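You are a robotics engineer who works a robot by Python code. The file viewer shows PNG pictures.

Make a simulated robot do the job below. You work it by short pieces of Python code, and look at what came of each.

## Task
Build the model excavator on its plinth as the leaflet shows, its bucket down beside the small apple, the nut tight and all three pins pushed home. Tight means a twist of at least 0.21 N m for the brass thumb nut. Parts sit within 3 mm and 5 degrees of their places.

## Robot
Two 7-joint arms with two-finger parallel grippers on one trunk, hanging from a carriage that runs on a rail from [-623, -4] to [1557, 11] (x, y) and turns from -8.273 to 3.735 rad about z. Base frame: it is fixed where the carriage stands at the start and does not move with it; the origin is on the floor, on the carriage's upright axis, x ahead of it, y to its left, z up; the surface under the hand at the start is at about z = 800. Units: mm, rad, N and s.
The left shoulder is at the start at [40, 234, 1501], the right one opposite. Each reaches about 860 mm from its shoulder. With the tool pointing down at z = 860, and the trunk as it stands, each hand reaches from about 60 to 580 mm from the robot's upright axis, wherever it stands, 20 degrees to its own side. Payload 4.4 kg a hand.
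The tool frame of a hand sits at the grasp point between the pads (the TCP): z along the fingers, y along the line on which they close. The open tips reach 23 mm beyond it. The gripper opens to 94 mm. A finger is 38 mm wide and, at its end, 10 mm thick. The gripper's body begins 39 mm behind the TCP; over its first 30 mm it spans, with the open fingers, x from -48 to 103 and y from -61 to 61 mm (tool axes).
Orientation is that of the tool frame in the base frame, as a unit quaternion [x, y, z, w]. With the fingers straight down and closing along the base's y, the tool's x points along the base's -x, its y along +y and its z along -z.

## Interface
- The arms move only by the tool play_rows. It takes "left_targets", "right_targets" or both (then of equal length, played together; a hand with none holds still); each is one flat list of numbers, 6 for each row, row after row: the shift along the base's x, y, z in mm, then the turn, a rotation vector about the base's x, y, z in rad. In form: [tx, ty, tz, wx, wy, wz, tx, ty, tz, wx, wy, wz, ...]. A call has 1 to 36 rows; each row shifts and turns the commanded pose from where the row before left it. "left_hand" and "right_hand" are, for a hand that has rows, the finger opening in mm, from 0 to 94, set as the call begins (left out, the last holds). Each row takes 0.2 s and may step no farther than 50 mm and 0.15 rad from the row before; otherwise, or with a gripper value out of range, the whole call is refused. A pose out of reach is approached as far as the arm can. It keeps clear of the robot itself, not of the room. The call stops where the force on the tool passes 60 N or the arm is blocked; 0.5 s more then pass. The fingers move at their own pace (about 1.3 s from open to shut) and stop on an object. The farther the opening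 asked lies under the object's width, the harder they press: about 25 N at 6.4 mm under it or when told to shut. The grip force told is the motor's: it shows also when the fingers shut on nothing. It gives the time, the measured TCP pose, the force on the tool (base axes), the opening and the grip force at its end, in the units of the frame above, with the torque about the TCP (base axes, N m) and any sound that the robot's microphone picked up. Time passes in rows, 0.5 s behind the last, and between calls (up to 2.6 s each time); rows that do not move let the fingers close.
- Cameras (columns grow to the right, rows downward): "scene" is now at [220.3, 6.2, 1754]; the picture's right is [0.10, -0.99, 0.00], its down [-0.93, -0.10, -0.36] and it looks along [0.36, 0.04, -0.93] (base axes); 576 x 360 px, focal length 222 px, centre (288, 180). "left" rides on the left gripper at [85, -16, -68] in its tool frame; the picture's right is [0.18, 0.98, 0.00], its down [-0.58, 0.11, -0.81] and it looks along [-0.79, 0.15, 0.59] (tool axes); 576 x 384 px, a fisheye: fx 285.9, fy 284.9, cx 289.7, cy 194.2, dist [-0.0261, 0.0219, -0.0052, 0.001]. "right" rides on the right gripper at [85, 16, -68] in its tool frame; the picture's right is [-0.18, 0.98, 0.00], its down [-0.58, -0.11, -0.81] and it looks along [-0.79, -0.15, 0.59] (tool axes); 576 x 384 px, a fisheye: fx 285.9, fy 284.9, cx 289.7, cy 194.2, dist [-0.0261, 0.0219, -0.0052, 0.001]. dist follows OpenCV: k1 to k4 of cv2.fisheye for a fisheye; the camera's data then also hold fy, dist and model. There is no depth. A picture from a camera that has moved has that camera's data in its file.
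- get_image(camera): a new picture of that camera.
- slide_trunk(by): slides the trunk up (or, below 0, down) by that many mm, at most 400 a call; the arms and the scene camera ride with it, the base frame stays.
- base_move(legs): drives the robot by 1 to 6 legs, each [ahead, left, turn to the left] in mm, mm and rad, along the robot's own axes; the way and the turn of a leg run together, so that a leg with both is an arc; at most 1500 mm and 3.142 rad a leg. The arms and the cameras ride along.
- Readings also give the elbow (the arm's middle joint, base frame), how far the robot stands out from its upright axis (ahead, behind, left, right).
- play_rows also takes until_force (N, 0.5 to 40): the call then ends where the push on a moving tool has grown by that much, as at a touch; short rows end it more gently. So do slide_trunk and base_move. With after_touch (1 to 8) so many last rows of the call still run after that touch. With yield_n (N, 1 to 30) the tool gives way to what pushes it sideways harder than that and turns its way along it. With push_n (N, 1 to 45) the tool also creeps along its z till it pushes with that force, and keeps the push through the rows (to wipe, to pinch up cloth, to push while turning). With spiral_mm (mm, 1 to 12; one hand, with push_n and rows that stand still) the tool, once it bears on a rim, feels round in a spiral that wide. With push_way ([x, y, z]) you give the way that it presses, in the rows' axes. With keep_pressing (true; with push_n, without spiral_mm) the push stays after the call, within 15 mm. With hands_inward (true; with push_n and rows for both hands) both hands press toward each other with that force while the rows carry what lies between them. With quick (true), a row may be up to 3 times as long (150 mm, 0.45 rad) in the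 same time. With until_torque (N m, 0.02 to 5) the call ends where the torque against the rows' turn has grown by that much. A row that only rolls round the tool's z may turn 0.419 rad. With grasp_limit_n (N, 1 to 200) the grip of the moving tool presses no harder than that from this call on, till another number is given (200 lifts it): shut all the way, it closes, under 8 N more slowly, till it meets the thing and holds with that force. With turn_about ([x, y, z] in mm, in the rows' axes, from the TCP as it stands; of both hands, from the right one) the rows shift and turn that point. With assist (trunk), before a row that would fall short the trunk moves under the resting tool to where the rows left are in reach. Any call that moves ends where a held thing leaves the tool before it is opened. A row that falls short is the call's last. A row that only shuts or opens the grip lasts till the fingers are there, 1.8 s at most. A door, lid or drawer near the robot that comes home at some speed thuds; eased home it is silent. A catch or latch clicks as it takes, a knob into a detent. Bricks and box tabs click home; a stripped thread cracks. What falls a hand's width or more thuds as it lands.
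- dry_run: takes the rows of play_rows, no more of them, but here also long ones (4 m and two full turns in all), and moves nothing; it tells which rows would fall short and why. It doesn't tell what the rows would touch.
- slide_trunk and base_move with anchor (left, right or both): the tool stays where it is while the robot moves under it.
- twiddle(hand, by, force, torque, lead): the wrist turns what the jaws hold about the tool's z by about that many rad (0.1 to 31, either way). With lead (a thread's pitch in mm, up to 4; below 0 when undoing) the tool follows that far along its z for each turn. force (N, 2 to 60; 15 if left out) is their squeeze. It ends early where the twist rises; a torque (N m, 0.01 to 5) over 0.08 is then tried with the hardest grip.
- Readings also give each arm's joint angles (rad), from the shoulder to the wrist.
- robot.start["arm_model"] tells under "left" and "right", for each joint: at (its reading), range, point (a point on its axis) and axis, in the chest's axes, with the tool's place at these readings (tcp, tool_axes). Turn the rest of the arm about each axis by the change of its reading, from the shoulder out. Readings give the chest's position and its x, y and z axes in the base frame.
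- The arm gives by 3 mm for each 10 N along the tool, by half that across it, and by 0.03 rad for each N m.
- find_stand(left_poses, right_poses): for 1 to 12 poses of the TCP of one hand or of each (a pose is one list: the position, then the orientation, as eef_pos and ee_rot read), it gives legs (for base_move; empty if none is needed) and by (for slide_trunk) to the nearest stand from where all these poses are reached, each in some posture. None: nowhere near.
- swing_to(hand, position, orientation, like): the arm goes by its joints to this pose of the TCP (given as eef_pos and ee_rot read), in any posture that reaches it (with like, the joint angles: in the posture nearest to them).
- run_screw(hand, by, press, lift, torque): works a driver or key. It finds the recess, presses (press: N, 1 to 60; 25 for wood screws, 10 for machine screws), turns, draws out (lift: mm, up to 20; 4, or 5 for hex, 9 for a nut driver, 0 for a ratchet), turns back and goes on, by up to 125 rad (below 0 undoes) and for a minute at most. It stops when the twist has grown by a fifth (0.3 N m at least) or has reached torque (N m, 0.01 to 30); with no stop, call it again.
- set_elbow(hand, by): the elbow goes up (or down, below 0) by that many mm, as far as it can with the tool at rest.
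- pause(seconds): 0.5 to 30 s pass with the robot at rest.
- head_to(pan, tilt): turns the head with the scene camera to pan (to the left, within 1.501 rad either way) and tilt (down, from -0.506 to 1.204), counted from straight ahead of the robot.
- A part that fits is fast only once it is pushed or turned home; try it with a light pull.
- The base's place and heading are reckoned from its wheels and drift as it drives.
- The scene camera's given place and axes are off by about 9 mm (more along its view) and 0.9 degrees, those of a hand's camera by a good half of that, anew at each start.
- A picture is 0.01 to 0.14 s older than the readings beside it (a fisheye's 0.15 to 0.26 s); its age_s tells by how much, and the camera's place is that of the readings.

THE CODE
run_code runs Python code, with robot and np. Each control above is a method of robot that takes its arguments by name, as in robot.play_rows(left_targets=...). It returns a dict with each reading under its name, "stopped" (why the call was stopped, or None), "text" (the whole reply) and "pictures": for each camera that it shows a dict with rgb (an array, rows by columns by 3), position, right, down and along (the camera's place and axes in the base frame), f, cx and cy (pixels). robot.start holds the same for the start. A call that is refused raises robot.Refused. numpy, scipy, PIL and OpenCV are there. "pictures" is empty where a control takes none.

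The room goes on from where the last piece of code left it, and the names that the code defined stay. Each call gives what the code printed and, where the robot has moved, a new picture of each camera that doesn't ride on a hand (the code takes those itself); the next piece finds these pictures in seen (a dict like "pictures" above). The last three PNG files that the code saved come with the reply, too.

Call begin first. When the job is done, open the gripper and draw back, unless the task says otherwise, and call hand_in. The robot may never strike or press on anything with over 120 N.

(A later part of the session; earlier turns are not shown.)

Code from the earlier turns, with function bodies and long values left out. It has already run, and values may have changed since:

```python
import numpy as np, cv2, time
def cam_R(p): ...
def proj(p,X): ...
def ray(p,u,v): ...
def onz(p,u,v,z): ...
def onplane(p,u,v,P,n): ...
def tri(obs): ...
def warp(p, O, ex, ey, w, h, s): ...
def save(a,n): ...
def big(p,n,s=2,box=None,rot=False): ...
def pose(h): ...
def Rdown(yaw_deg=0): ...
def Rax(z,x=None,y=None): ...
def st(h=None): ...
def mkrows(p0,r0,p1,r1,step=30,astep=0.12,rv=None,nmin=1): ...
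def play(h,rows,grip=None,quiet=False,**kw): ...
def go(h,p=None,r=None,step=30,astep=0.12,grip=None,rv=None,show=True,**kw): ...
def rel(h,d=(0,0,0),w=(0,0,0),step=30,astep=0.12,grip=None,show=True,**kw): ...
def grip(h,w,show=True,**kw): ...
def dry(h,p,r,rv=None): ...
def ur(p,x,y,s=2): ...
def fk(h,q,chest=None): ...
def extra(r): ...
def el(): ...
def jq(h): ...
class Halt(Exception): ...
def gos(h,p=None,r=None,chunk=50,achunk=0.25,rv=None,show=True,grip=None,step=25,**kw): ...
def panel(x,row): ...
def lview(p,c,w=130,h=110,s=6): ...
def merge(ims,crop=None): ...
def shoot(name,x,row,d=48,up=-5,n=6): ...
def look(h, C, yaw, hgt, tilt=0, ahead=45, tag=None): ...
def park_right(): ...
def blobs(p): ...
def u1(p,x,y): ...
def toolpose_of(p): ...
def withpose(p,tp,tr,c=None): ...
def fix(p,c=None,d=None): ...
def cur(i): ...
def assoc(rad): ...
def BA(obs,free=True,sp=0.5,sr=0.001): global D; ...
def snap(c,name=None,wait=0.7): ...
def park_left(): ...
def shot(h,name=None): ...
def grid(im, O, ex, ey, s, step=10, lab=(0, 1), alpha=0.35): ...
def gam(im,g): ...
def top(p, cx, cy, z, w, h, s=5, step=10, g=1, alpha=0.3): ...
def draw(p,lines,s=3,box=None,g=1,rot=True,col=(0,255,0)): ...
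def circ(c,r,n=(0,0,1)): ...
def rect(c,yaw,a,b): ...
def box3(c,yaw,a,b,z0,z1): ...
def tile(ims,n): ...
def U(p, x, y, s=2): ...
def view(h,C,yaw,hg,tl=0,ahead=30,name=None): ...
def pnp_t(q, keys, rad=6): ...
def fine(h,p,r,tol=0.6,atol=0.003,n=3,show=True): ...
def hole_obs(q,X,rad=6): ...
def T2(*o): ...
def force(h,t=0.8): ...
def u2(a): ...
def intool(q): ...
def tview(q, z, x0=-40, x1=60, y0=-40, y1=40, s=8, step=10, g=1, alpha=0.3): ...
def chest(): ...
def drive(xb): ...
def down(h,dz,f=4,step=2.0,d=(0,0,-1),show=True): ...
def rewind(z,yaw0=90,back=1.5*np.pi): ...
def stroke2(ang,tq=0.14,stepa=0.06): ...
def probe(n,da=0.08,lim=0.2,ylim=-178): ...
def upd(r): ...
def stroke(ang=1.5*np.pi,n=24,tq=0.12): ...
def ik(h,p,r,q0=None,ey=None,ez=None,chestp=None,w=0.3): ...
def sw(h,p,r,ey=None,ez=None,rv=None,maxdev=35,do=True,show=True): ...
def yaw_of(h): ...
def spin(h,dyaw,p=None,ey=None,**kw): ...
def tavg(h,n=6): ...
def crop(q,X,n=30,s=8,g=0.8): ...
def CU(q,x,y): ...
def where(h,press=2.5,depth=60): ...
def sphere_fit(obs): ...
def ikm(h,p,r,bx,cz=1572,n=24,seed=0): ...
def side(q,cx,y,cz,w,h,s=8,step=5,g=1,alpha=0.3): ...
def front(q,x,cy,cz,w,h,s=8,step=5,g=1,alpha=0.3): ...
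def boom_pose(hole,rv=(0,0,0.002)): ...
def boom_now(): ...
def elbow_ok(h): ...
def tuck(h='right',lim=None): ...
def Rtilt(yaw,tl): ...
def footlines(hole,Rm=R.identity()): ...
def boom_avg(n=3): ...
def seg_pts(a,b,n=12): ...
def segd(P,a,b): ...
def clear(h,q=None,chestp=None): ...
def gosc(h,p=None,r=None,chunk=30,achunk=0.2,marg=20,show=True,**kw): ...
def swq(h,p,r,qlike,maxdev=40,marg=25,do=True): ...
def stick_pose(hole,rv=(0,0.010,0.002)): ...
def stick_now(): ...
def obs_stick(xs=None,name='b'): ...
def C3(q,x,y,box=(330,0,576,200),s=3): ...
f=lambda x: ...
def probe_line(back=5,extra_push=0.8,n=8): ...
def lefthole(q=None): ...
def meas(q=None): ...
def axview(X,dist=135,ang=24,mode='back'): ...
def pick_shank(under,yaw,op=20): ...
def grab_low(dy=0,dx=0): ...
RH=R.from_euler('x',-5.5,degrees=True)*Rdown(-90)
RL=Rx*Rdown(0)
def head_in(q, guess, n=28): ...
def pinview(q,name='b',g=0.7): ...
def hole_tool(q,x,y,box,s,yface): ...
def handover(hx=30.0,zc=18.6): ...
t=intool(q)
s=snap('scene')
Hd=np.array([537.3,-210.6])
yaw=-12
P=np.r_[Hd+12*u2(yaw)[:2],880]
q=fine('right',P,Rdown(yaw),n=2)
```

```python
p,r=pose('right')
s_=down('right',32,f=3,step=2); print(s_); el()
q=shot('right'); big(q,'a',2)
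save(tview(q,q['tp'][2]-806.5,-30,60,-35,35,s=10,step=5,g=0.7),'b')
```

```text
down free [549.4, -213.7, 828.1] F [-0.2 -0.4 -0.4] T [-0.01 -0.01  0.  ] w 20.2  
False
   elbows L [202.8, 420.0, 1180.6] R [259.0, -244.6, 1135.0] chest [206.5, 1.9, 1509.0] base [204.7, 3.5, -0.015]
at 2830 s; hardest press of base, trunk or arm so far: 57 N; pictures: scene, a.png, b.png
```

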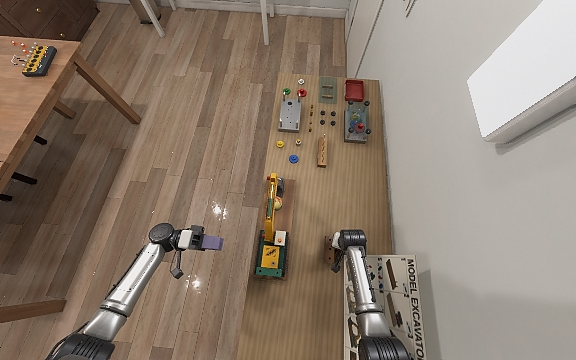

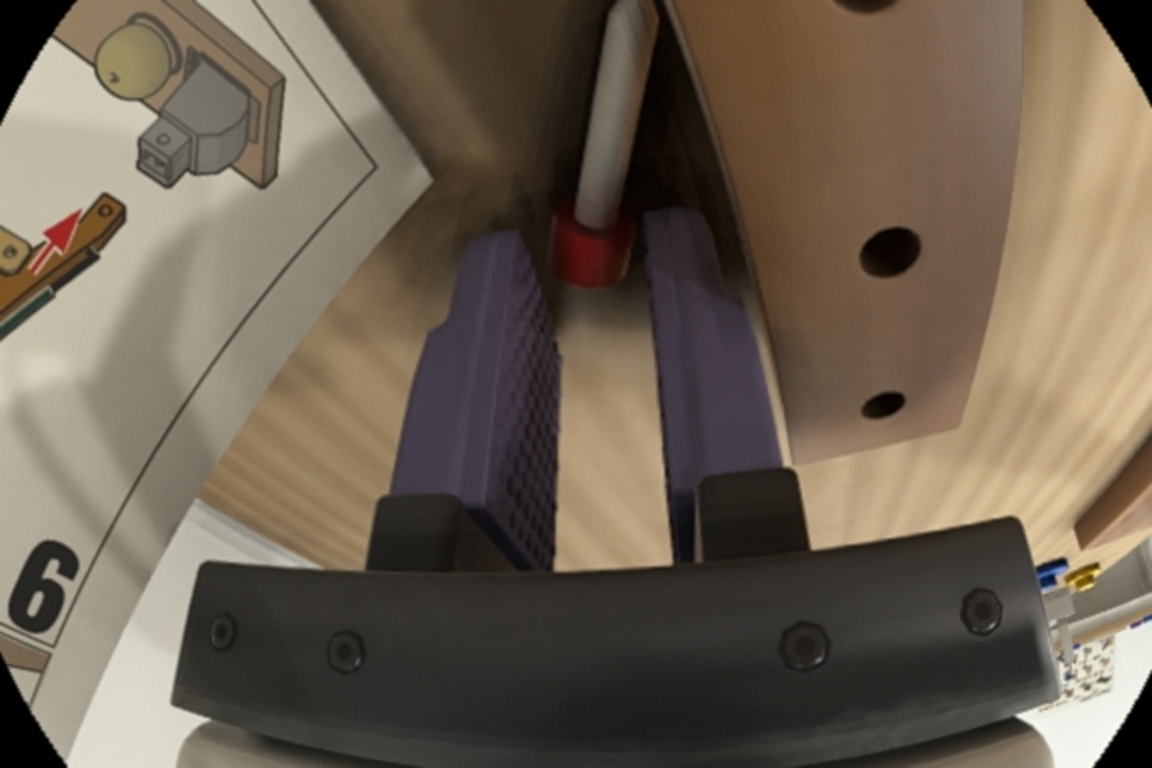

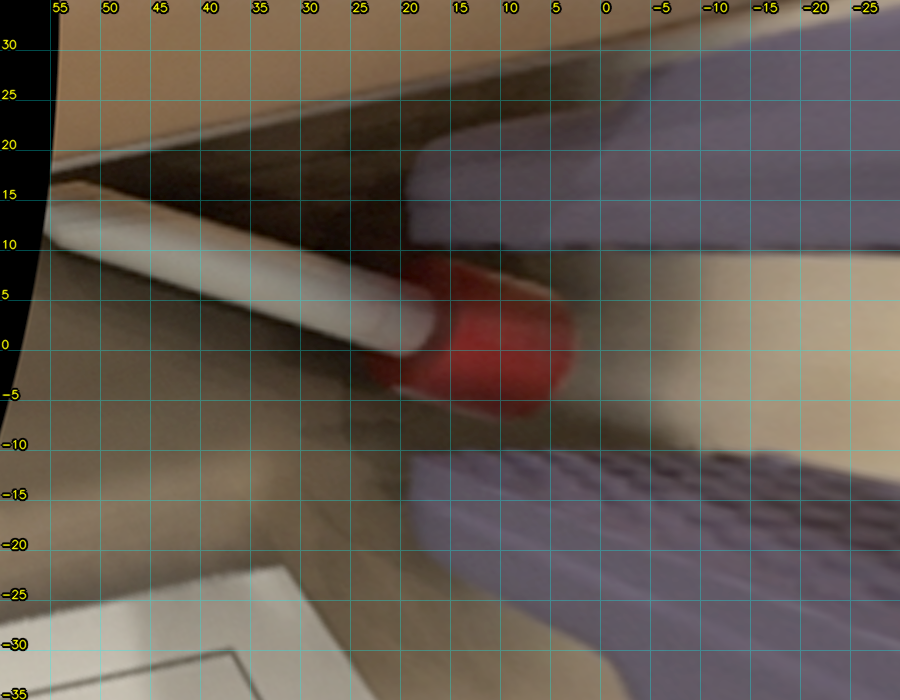

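```python
s_=down('right',5.5,f=3,step=1)
if s_: rel('right',[0,0,0.6],show=False)
grip('right',0,grasp_limit_n=200); print(force('right'))
a=shot('right')
rel('right',[0,0,12],step=3,show=False,until_force=4); rel('right',[0,0,45],step=10,until_force=4)
b=shot('right'); zt=a['tp'][2]-806.5; print(a['tp'])
save(tile([tview(x,zt,-10,65,-14,14,s=14,step=5,g=0.6) for x in (a,b)],1),'b'); big(b,'a',2); el()
```

```text
down free [550.9, -214.4, 822.9] F [-0.1  0.6 -0.3] T [-0.01  0.03 -0.02] w 20.2  
R p [ 550.8 -214.3  822.9] x [-0.978  0.207  0.003] z [-0.005 -0.006 -1.   ] F [0.1, -0.4, -0.4] T [-0.03, 0.02, 0.02] w 14.8 g 25.1
(array([ 0.2, -0.1,  0.1]), array([ 0.03, -0.01, -0.01]))
R p [ 547.9 -212.1  880. ] x [-0.978  0.207  0.003] z [-0.005 -0.006 -1.   ] F [-0.9, 0.5, 0.1] T [-0.03, 0.04, -0.05] w 14.7 g 25.2
[ 550.152 -213.558  822.99 ]
   elbows L [202.9, 416.9, 1181.1] R [234.6, -249.4, 1131.4] chest [206.5, 1.9, 1509.0] base [204.7, 3.5, -0.015]
at 2839 s; hardest press of base, trunk or arm so far: 57 N; pictures: scene, b.png, a.png
```

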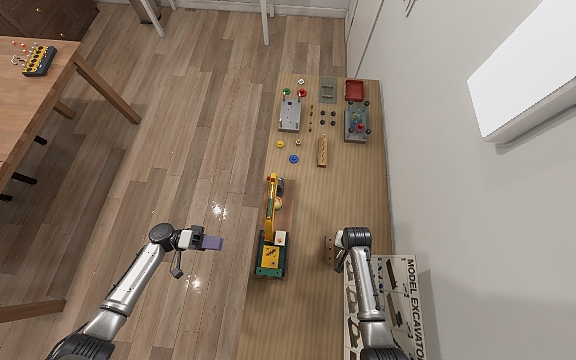

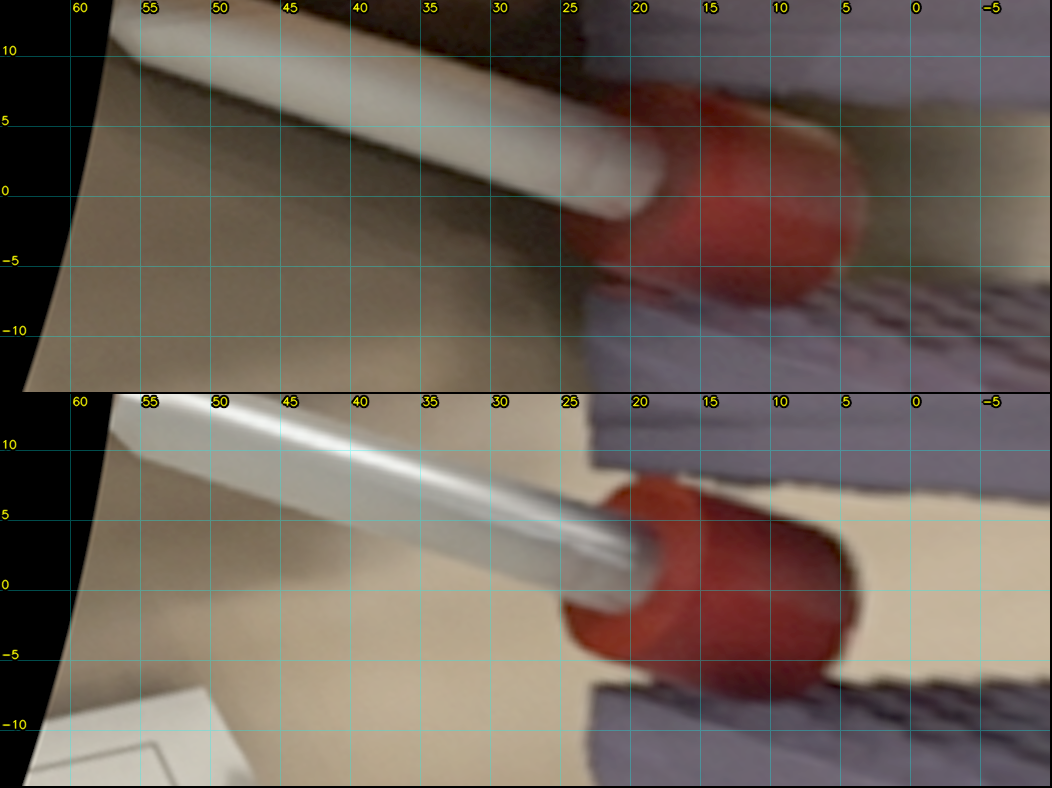

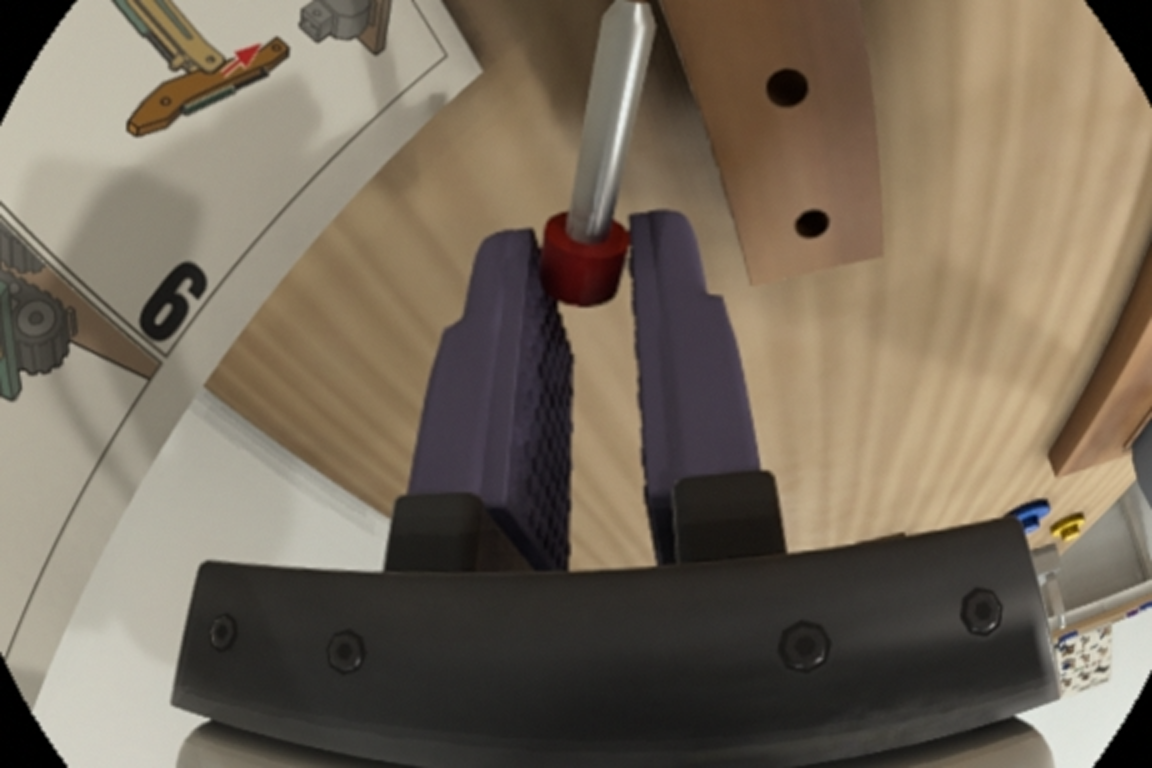

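```python
sw('right',[470,-100,930],Rdown(40),ey=-200,rv=(Rdown(40)*pose('right')[1].inv()).as_rotvec())
drive(100); el()
sw('right',[345,-85,900],Rdown(110),ey=-200,rv=(Rdown(110)*pose('right')[1].inv()).as_rotvec())
q=shot('right'); big(q,'a',2); el()
```

```text
sw q [-0.3  -0.06 -0.33  1.77 -0.15 -1.51 -0.4 ] elbow [ 163. -201. 1143.] err 0.0 0.0 dev 6.0 sink 0.0 min ey -248.0
R p [469.  -99.1 929.4] x [-0.766 -0.643 -0.003] z [ 0.001  0.004 -1.   ] F [0.2, 0.8, 0.7] T [0.03, -0.01, -0.03] w 14.7 g 25.1
   elbows L [202.9, 416.9, 1181.1] R [163.0, -206.3, 1141.8] chest [206.5, 1.8, 1509.0] base [204.7, 3.5, -0.015]
   elbows L [95.0, 418.6, 1182.3] R [60.2, -207.6, 1141.0] chest [101.1, 1.8, 1508.5] base [99.0, -0.8, -0.009]
   elbows L [95.0, 418.6, 1182.3] R [60.2, -207.6, 1141.0] chest [101.1, 1.8, 1508.5] base [99.0, -0.8, -0.009]
  sw q [-0.32 -0.05 -0.37  1.69 -0.16 -1.41 -1.56] elbow [  51. -201. 1145.] err 0.0 0.0 dev 0.0 sink 0.0 min ey -205.0
R p [344.4 -85.1 899.1] x [ 0.345 -0.938 -0.   ] z [-0.003 -0.    -1.   ] F [0.3, -0.8, 0.2] T [0.0, 0.01, 0.0] w 14.7 g 24.6
   elbows L [95.6, 418.0, 1185.2] R [54.0, -212.0, 1142.8] chest [101.2, 0.2, 1510.3] base [98.6, -0.8, -0.009]
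   elbows L [95.6, 418.0, 1185.2] R [54.0, -212.0, 1142.8] chest [101.3, 0.3, 1510.3] base [98.6, -0.8, -0.009]
at 2844 s; hardest press of base, trunk or arm so far: 57 N; pictures: scene, a.png
```

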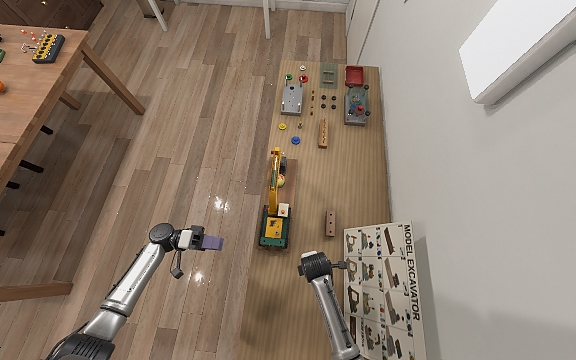

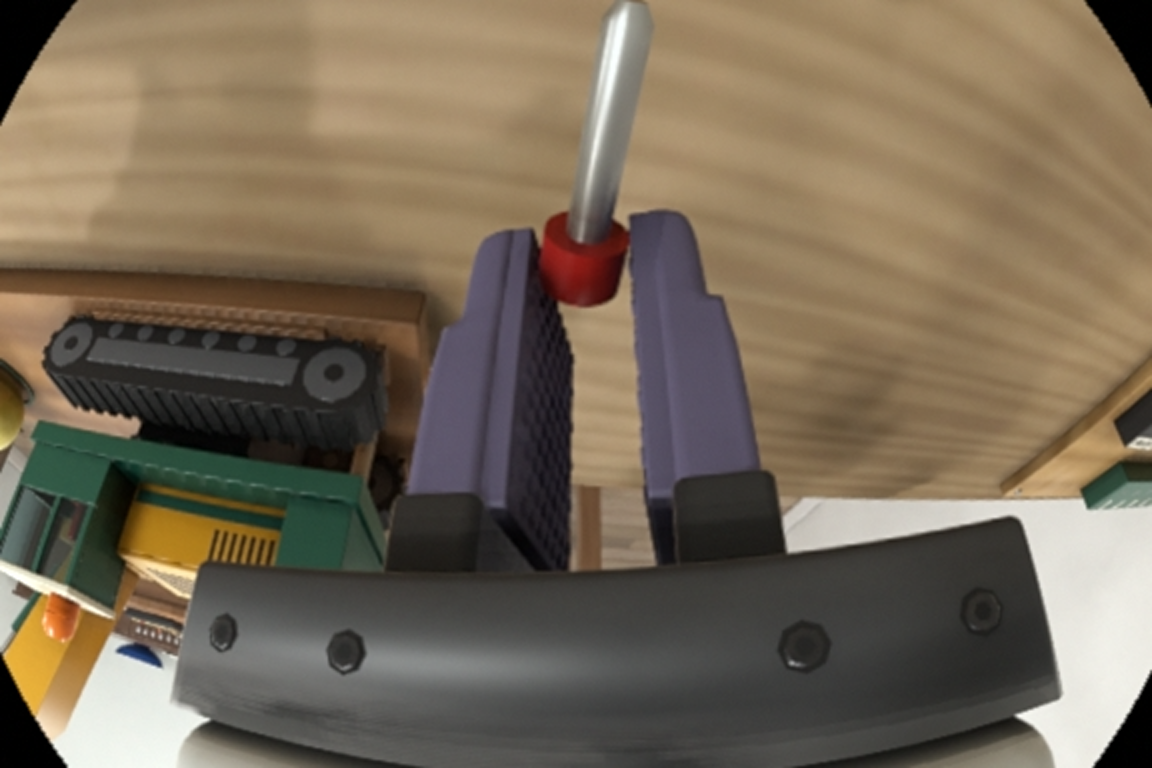

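```python
go('right',[345,-85,835],Rdown(110),step=12,until_force=4,show=False)
s_=down('right',14,f=2.5,step=1)
grip('right',20); a=shot('right')
rel('right',[0,0,15],step=3,show=False); rel('right',[0,0,25],step=10)
b=shot('right'); big(b,'a',2)
save(top(b,345,-115,805,70,70,s=12,step=5),'b'); el()
```

```text
down STOP [345.7, -85.1, 823.0] F [ 0.6 -0.5  0.8] T [-0.02 -0.01  0.  ] w 14.7  
R p [345.7 -85.1 822.9] x [ 0.341 -0.94   0.001] z [-0.001 -0.002 -1.   ] F [-0.5, -0.5, 0.1] T [0.01, 0.02, 0.0] w 19.8 g 0.0
R p [345.3 -84.8 862.5] x [ 0.341 -0.94   0.001] z [-0.001 -0.002 -1.   ] F [-0.3, 0.0, 0.2] T [0.02, -0.03, 0.0] w 19.8 g 0.0
   elbows L [94.8, 419.4, 1181.4] R [69.9, -210.4, 1138.1] chest [102.0, 1.3, 1508.2] base [98.6, -0.8, -0.009]
at 2856 s; hardest press of base, trunk or arm so far: 57 N; pictures: scene, a.png, b.png
```

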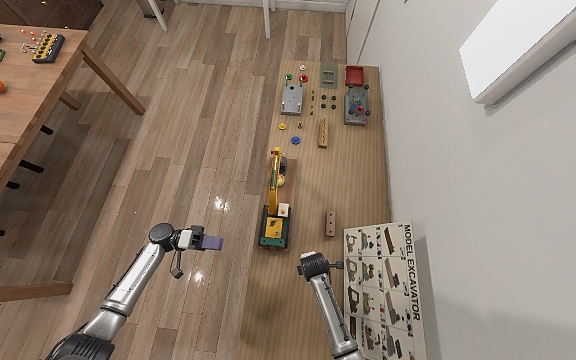

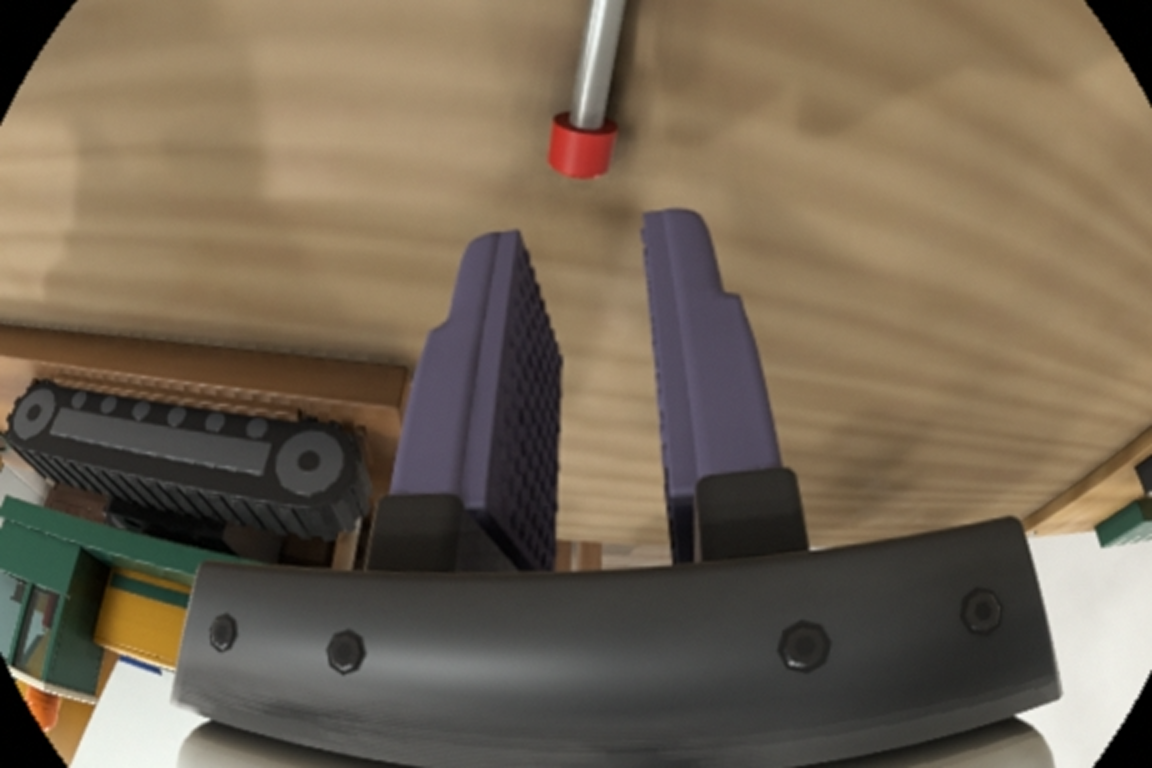

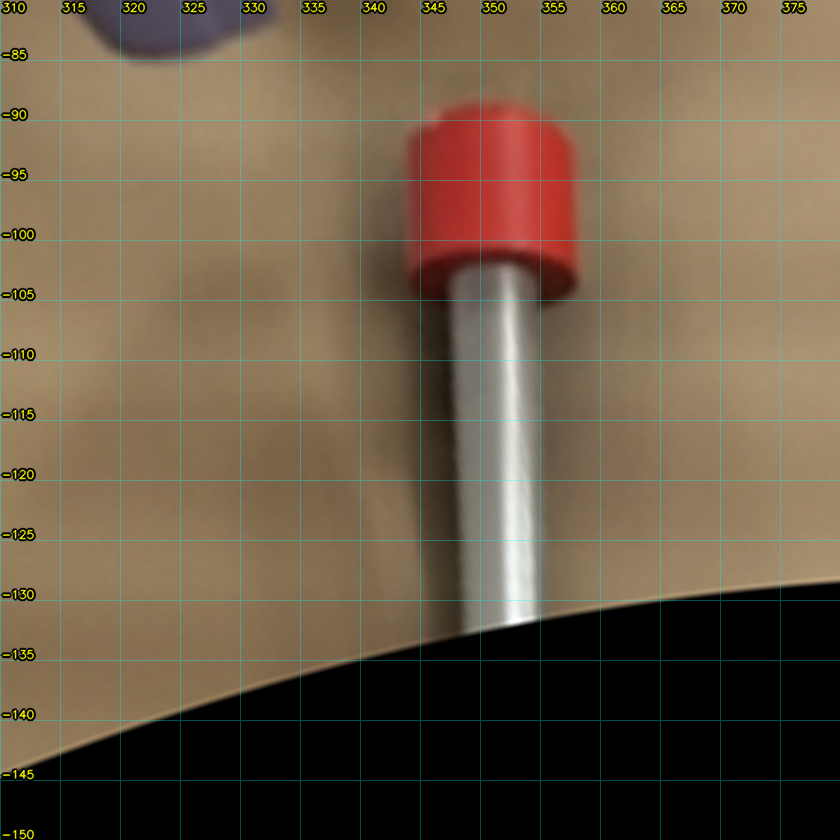

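```python
rel('right',[0,0,35],step=12,show=False)
sw('right',[350,-110,900],Rdown(10),ey=-200,rv=np.array([0,0,np.radians(-100)]))
sw('right',[351.5,-127,895],Rdown(-88.7),ey=-200,rv=np.array([0,0,np.radians(-98.7)]))
q=pick_shank((351,-104),-88.7); el(); big(q,'a',2)
```

```text
sw q [-0.33 -0.07 -0.29  1.71 -0.15 -1.41  0.09] elbow [  47. -199. 1146.] err 0.0 0.0 dev 1.0 sink 0.0 min ey -214.0
R p [ 349.9 -111.   899.2] x [-0.986 -0.169 -0.   ] z [ 0.  0. -1.] F [-0.4, 0.6, 0.0] T [-0.01, 0.01, -0.01] w 19.8 g 0.0
   elbows L [97.9, 417.2, 1184.1] R [48.2, -199.6, 1149.0] chest [101.9, 1.4, 1508.5] base [98.6, -0.8, -0.009]
  sw q [-0.34 -0.07 -0.23  1.7  -0.14 -1.39  1.77] elbow [  45. -199. 1146.] err 0.0 0.0 dev 0.0 sink 0.0 min ey -199.0
R p [ 353.3 -128.   894.8] x [-0.025  1.     0.001] z [-0.001  0.001 -1.   ] F [-0.3, -0.6, -0.2] T [0.0, 0.01, 0.01] w 19.8 g 0.0
   elbows L [97.9, 417.2, 1184.1] R [45.6, -193.3, 1148.1] chest [102.0, 1.3, 1508.4] base [98.6, -0.8, -0.009]
Traceback (most recent call last):
  File "code257", line 4, in <module>
    q=pick_shank((351,-104),-88.7); el(); big(q,'a',2)
  File "code220", line 4, in pick_shank
    P[2]=838; q=fine('right',P,Rt,n=2)
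                ~~~~^^^^^^^^^^^^^^^^^^
Halt: fine: too far
at 2865 s; hardest press of base, trunk or arm so far: 57 N; pictures: scene
```

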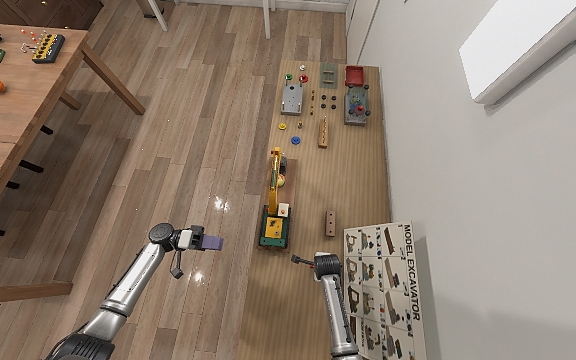

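```python
st('right')
yaw=-88.7; P=np.r_[np.array([351,-104])+23*u2(yaw)[:2],840]
go('right',P,Rdown(yaw),step=5,until_force=4)
P[2]=838; q=fine('right',P,Rdown(yaw),n=2)
save(tview(q,q['tp'][2]-805,-30,45,-16,16,s=14,step=5,g=0.7),'b'); big(q,'a',2); el()
```

```text
R p [ 351.8 -126.8  850. ] x [-0.025  1.     0.001] z [-0.001  0.001 -1.   ] F [-0.5, 0.1, 0.5] T [0.01, -0.05, 0.05] w 19.8 g 0.1
R p [ 349.1 -126.1  839.6] x [-0.016  1.     0.   ] z [ 0.  0. -1.] F [-0.1, -0.9, -0.3] T [0.01, 0.03, -0.02] w 19.8 g 0.2
  fine 2 off [-0.6 -0.1 -0. ] [1.  1.9 2.8] F [0.7, 0.2, -0.8]
   elbows L [97.9, 417.2, 1184.1] R [65.8, -191.8, 1141.0] chest [102.0, 1.3, 1508.4] base [98.6, -0.8, -0.009]
at 2870 s; hardest press of base, trunk or arm so far: 57 N; pictures: scene, b.png, a.png
```

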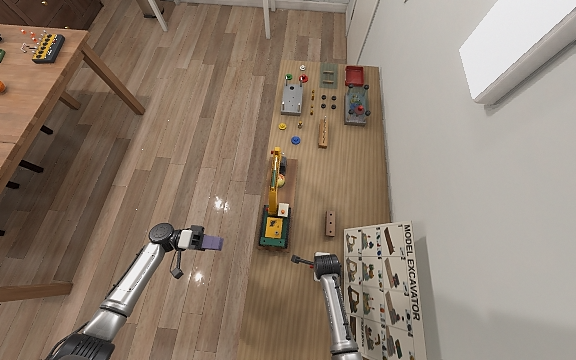

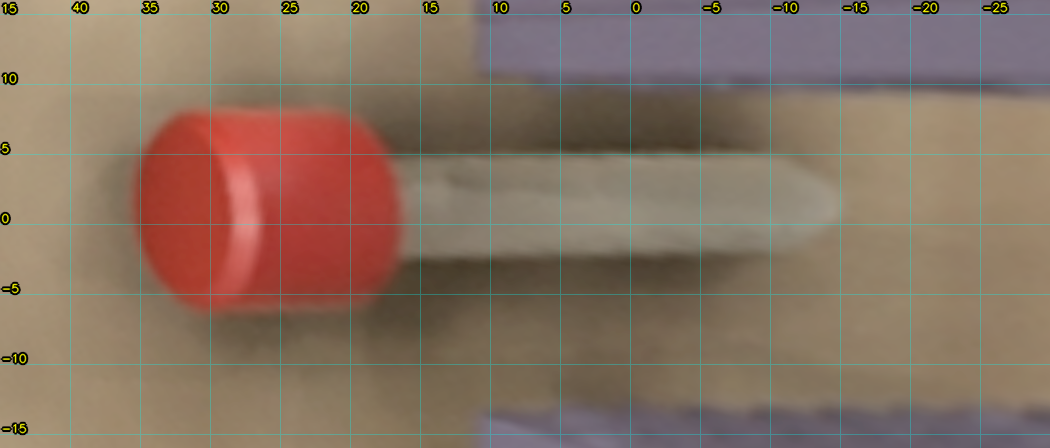

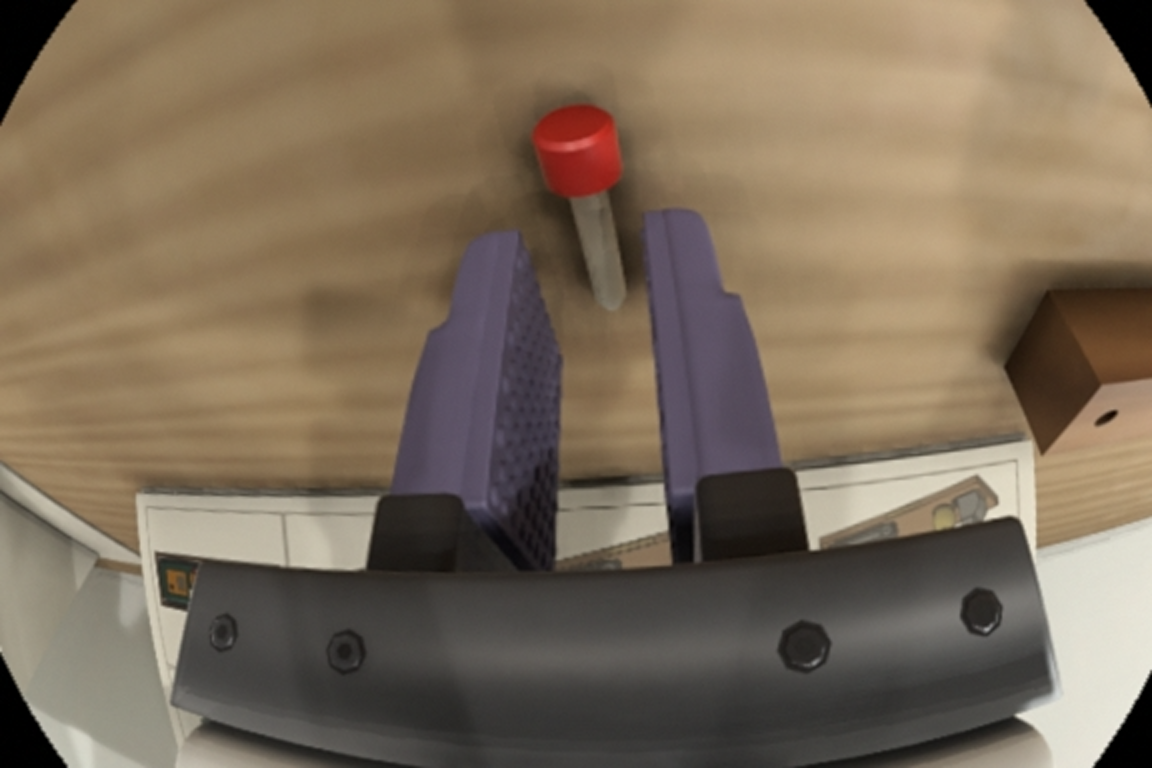

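```python
a,b=grab_low(dy=1.2,dx=-2.6)
big(b,'a',2)
```

```text
down STOP [352.3, -131.5, 823.9] F [-0.5 -0.1  0.5] T [0.01 0.   0.  ] w 19.8  
R p [ 351.  -130.   824.4] x [-0.025  1.     0.001] z [-0.001  0.001 -1.   ] F [-0.1, 0.3, 0.0] T [-0.01, 0.0, 0.02] w 5.7 g 25.0
(array([ 0.8, -0.5, -0.3]), array([0.02, 0.  , 0.02]))
R p [ 350.8 -129.   875.9] x [-0.025  1.     0.001] z [-0.001  0.001 -1.   ] F [-0.7, -0.3, -0.6] T [0.0, -0.01, 0.0] w 6.0 g 24.3
[ 351.278 -129.814  823.704]
at 2880 s; hardest press of base, trunk or arm so far: 57 N; pictures: scene, b.png, a.png
```

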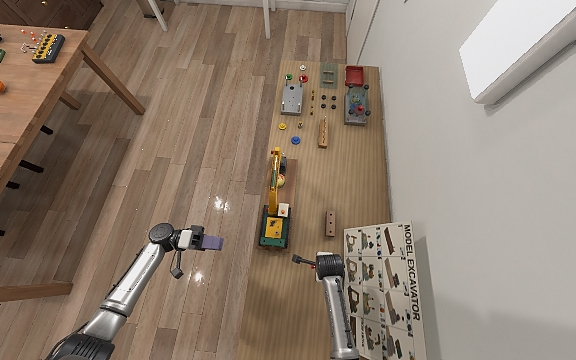

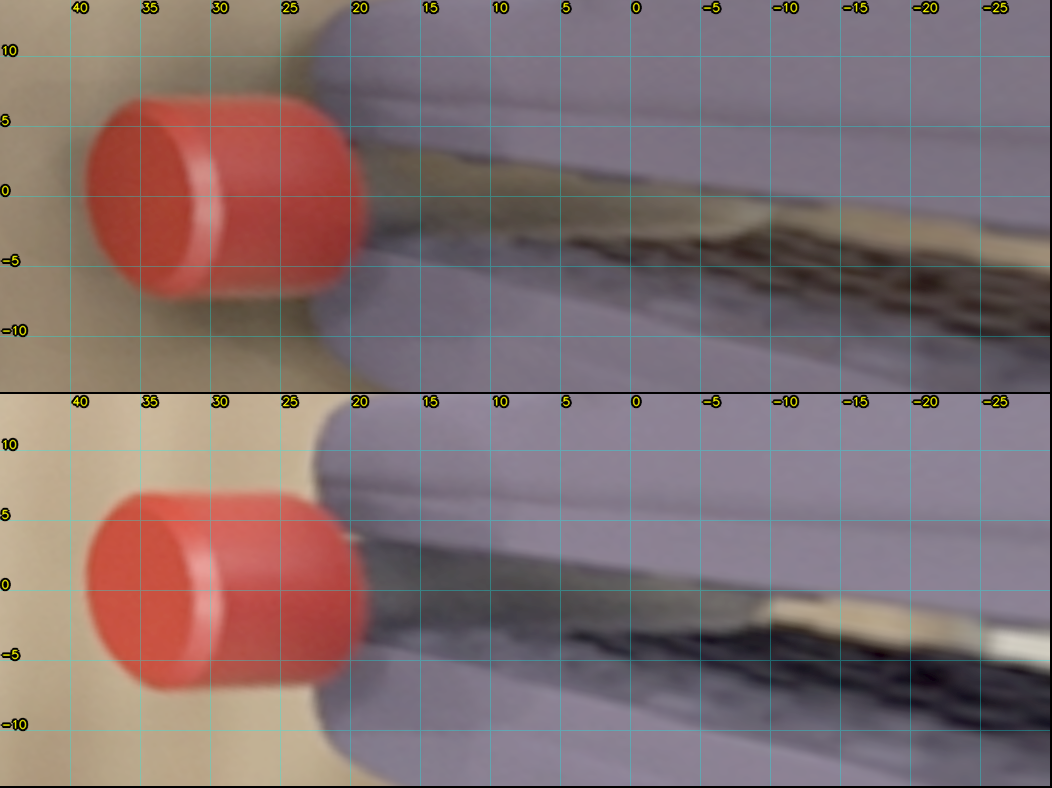

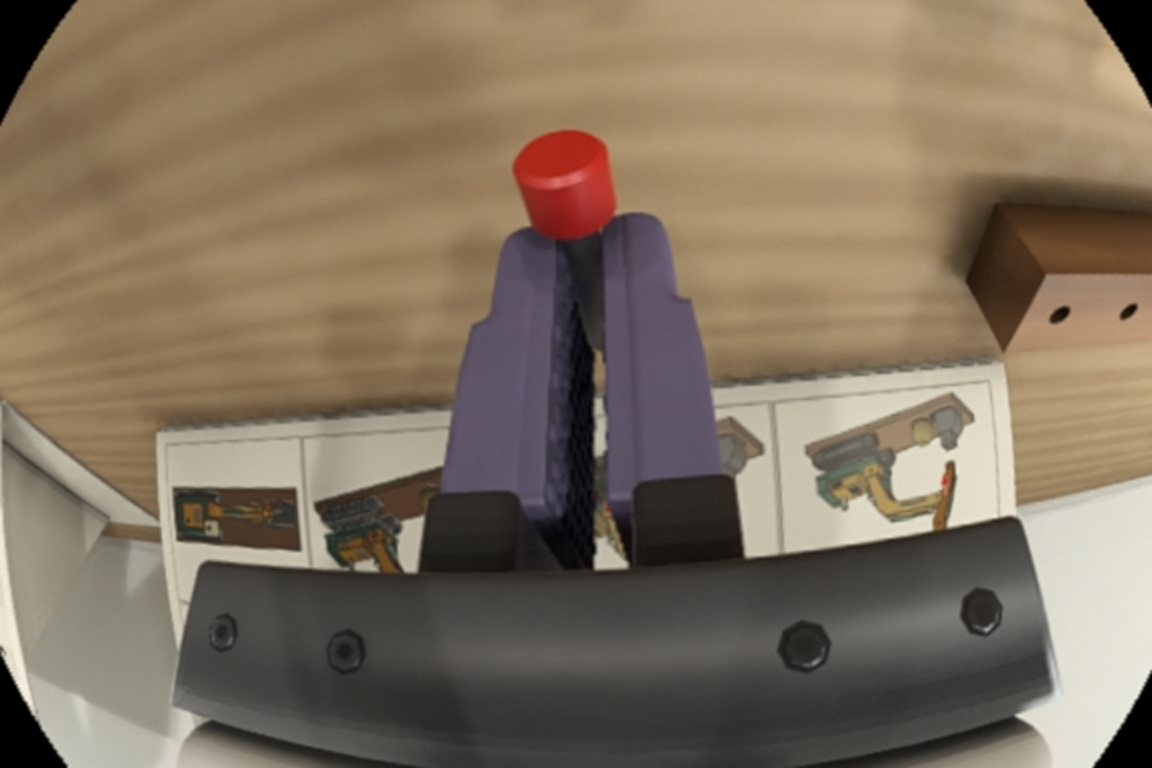

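```python
print(RH.as_matrix().round(2))
ql,qr=handover(29.0)
```

```text
[[-0.   1.  -0. ]
 [ 1.   0.  -0.1]
 [-0.1 -0.  -1. ]]
  head [-2.2 -0.4 55.9] [-2.2  1.1 55.5] 705
  down free [346.9, 24.9, 946.4] F [-0.3 -0.6  0.3] T [0.01 0.01 0.01] w 30.0  
  head [ 0.6 -0.1 18.1] [ 0.6  0.3 18.2] 1037
L p [346.8  25.  946.3] x [-1.     0.004  0.007] z [-0.004 -1.     0.006] F [0.4, -0.6, 0.1] T [-0.04, -0.01, 0.01] w 12.8 g 25.2
(array([-0.8, -0.8,  0.6]), array([0.01, 0.  , 0.01]))
at 2904 s; hardest press of base, trunk or arm so far: 57 N; pictures: scene, b.png, c.png
```

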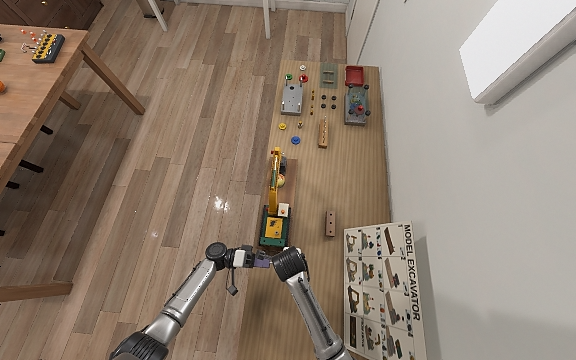

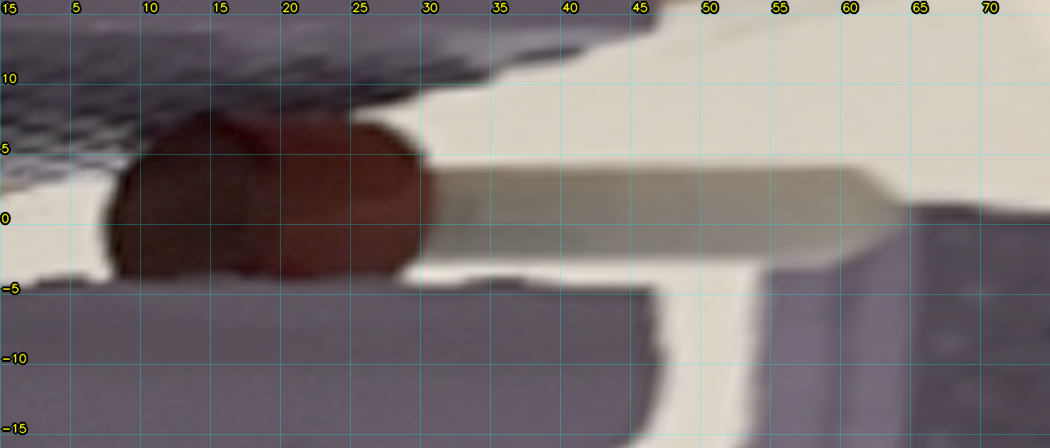

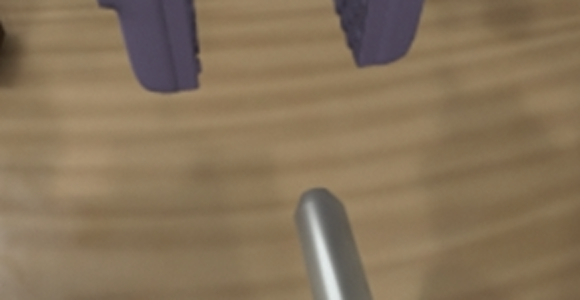

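```python
gosc('left',[346,240,960],RL,marg=10)
sw('right',[380,-120,990],Rdown(0),ey=-200,rv=(Rdown(0)*pose('right')[1].inv()).as_rotvec())
drive(510); el()
ql=shot('left'); pinview(ql,'b'); jq('left')
```

```text
L p [344.2 242.1 960.6] x [-1.     0.003  0.008] z [-0.003 -1.    -0.004] F [0.7, -0.1, -0.2] T [0.02, 0.04, -0.04] w 12.8 g 25.5
   elbows L [93.6, 392.6, 1170.8] R [70.5, -188.0, 1140.8] chest [102.0, 1.2, 1507.9] base [98.6, -0.8, -0.009]
   min clear [376 289 108  98  59  40  31 100]
  sw q [-0.29 -0.06 -0.29  1.96 -0.14 -1.7   0.24] elbow [  63. -201. 1142.] err 0.0 0.0 dev 4.0 sink 0.0 min ey -201.0
R p [ 380.  -119.1  990.4] x [-1.     0.    -0.002] z [ 0.002  0.    -1.   ] F [0.1, -0.3, 0.2] T [-0.02, -0.01, 0.0] w 25.7 g 0.0
   elbows L [94.9, 394.1, 1175.2] R [61.1, -201.0, 1141.9] chest [102.0, 1.5, 1508.3] base [98.6, -0.8, -0.009]
   elbows L [510.9, 397.3, 1171.3] R [477.1, -197.5, 1140.6] chest [517.2, 4.1, 1508.1] base [516.3, 2.4, -0.016]
   elbows L [510.9, 397.3, 1171.3] R [477.1, -197.5, 1140.6] chest [517.2, 4.1, 1508.1] base [516.3, 2.4, -0.016]
   q left [-0.241, 0.454, -0.182, 1.241, 2.063, -1.545, -0.609]
at 2916 s; hardest press of base, trunk or arm so far: 57 N; pictures: scene, b.png
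```

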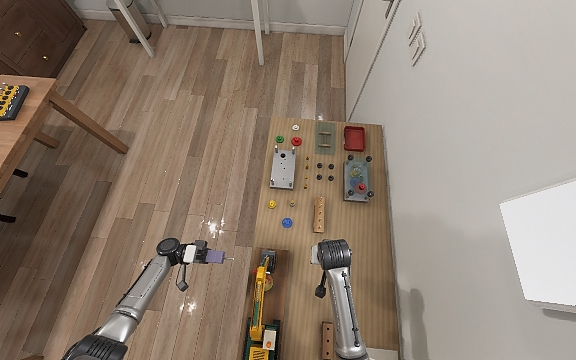

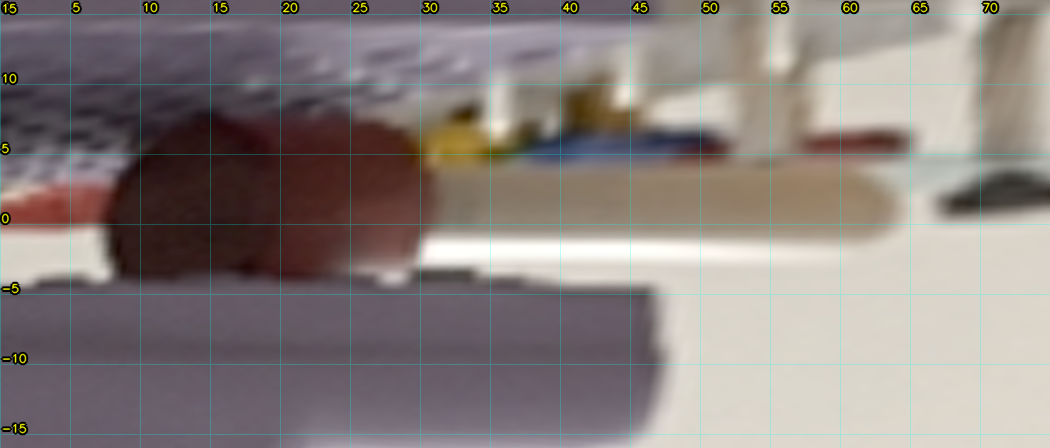

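```python
RB=Rtilt(90,-35); print(RB.as_matrix().round(3))
sw('right',[785,-40,930],RB,ey=-200,rv=(RB*pose('right')[1].inv()).as_rotvec())
grip('right',60,show=False)
go('right',[785,5,886],RB,step=10,until_force=4)
qr=fine('right',[785,5,886],RB,n=2); el(); jq('right')
print(qr['position'])
big(qr,'a',2); save(side(qr,769,57.5,885,70,60,s=14,g=0.7),'b')
```

```text
[[-0.    -1.     0.   ]
 [-0.819  0.     0.574]
 [-0.574 -0.    -0.819]]
  sw q [-0.29 -0.06 -0.23  1.7   0.49 -1.33 -1.49] elbow [ 475. -201. 1142.] err 0.0 0.0 dev 8.0 sink 0.0 min ey -201.0
R p [785.2 -39.9 930.1] x [ 0.002 -0.82  -0.572] z [ 0.002  0.572 -0.82 ] F [0.4, 0.4, -0.1] T [0.01, 0.03, -0.04] w 25.7 g 0.0
   elbows L [513.3, 397.3, 1170.1] R [473.6, -192.3, 1142.4] chest [517.5, 4.0, 1508.2] base [516.6, 2.4, -0.016]
R p [786.1   3.9 886. ] x [-0.003 -0.82  -0.572] z [-0.008  0.572 -0.82 ] F [0.5, 0.1, 0.0] T [-0.01, 0.0, -0.01] w 59.8 g 0.0
  fine 2 off [-0.4  0.8  0.3] [ 0.8 -2.5 -0.1] F [1.6, -0.1, 0.3]
   elbows L [513.3, 397.3, 1170.1] R [490.5, -163.2, 1142.2] chest [517.5, 4.0, 1507.8] base [516.6, 2.4, -0.016]
   q right [-0.251, -0.152, -0.236, 1.48, 0.431, -1.189, -1.55]
[773.259 -88.379 888.341]
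at 2925 s; hardest press of base, trunk or arm so far: 57 N; pictures: scene, a.png, b.png
```

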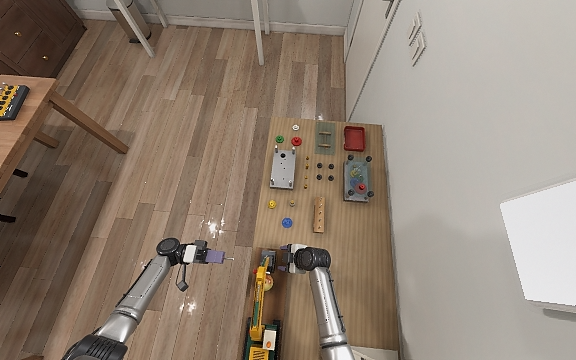

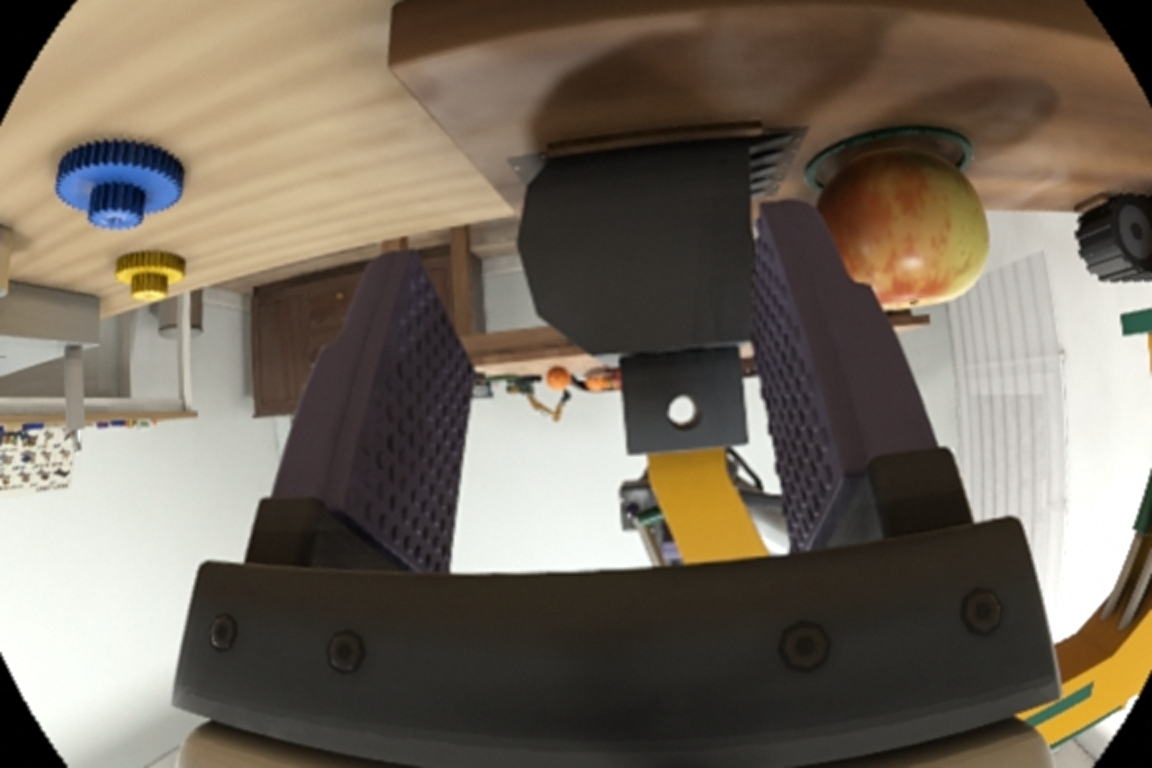

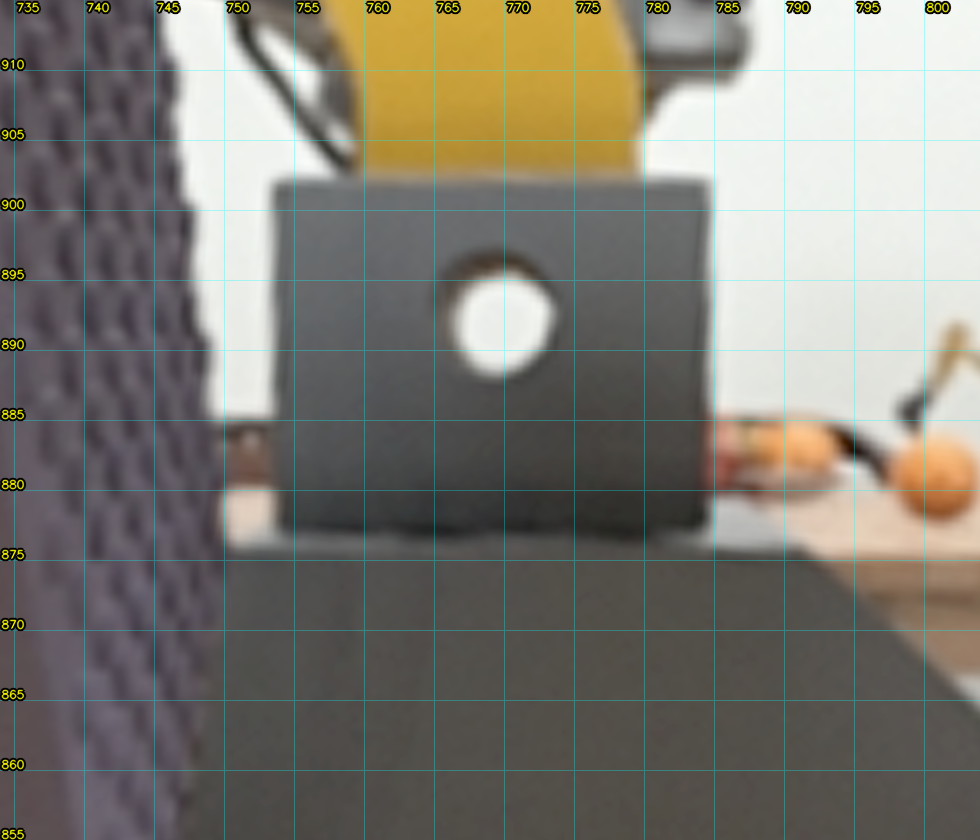

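```python
p,r=pose('right'); rel('right',[769.3-773.3,0,892.6-888.3],step=2,show=False)
gosc('left',[769.3,230,893],RL,marg=10)
gosc('left',[769.3,176,893],RL,marg=3,step=8,until_force=3)
ql=fine('left',[769.3,175,893],RL,n=2)
qr=shot('right'); print(qr['position'])
big(ql,'c',3,(330-130,0,576-130,200),rot=True)
save(tile([side(qr,769,57.5,892,30,30,s=20,g=0.7),side(ql,769,94,892,30,30,s=20,g=0.7)],2),'b'); big(ql,'a',2)
```

```text
L p [766.7 230.3 892.8] x [-1.     0.003 -0.003] z [-0.003 -1.     0.004] F [-0.4, 0.9, -0.7] T [0.0, 0.02, 0.01] w 12.8 g 25.1
   elbows L [572.5, 358.7, 1151.6] R [486.6, -167.0, 1142.7] chest [517.5, 4.0, 1507.8] base [516.6, 2.4, -0.016]
   min clear [232 233 243 240 192 175 181 196]
L p [769.9 177.2 893.3] x [-1.     0.003 -0.003] z [-0.003 -1.    -0.006] F [0.2, -0.1, 1.1] T [0.02, -0.01, -0.02] w 12.8 g 25.2
   elbows L [558.3, 335.3, 1146.0] R [486.6, -167.0, 1142.7] chest [517.5, 4.1, 1507.8] base [516.6, 2.4, -0.016]
   min clear [210 203 198 189 140 123 129 144]
  fine 2 off [-0.6  1.3 -1. ] [-5.1  6.1 -1. ] F [0.2, 0.4, 0.3]
[768.538 -88.134 892.7  ]
at 2935 s; hardest press of base, trunk or arm so far: 57 N; pictures: scene, c.png, b.png, a.png
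```

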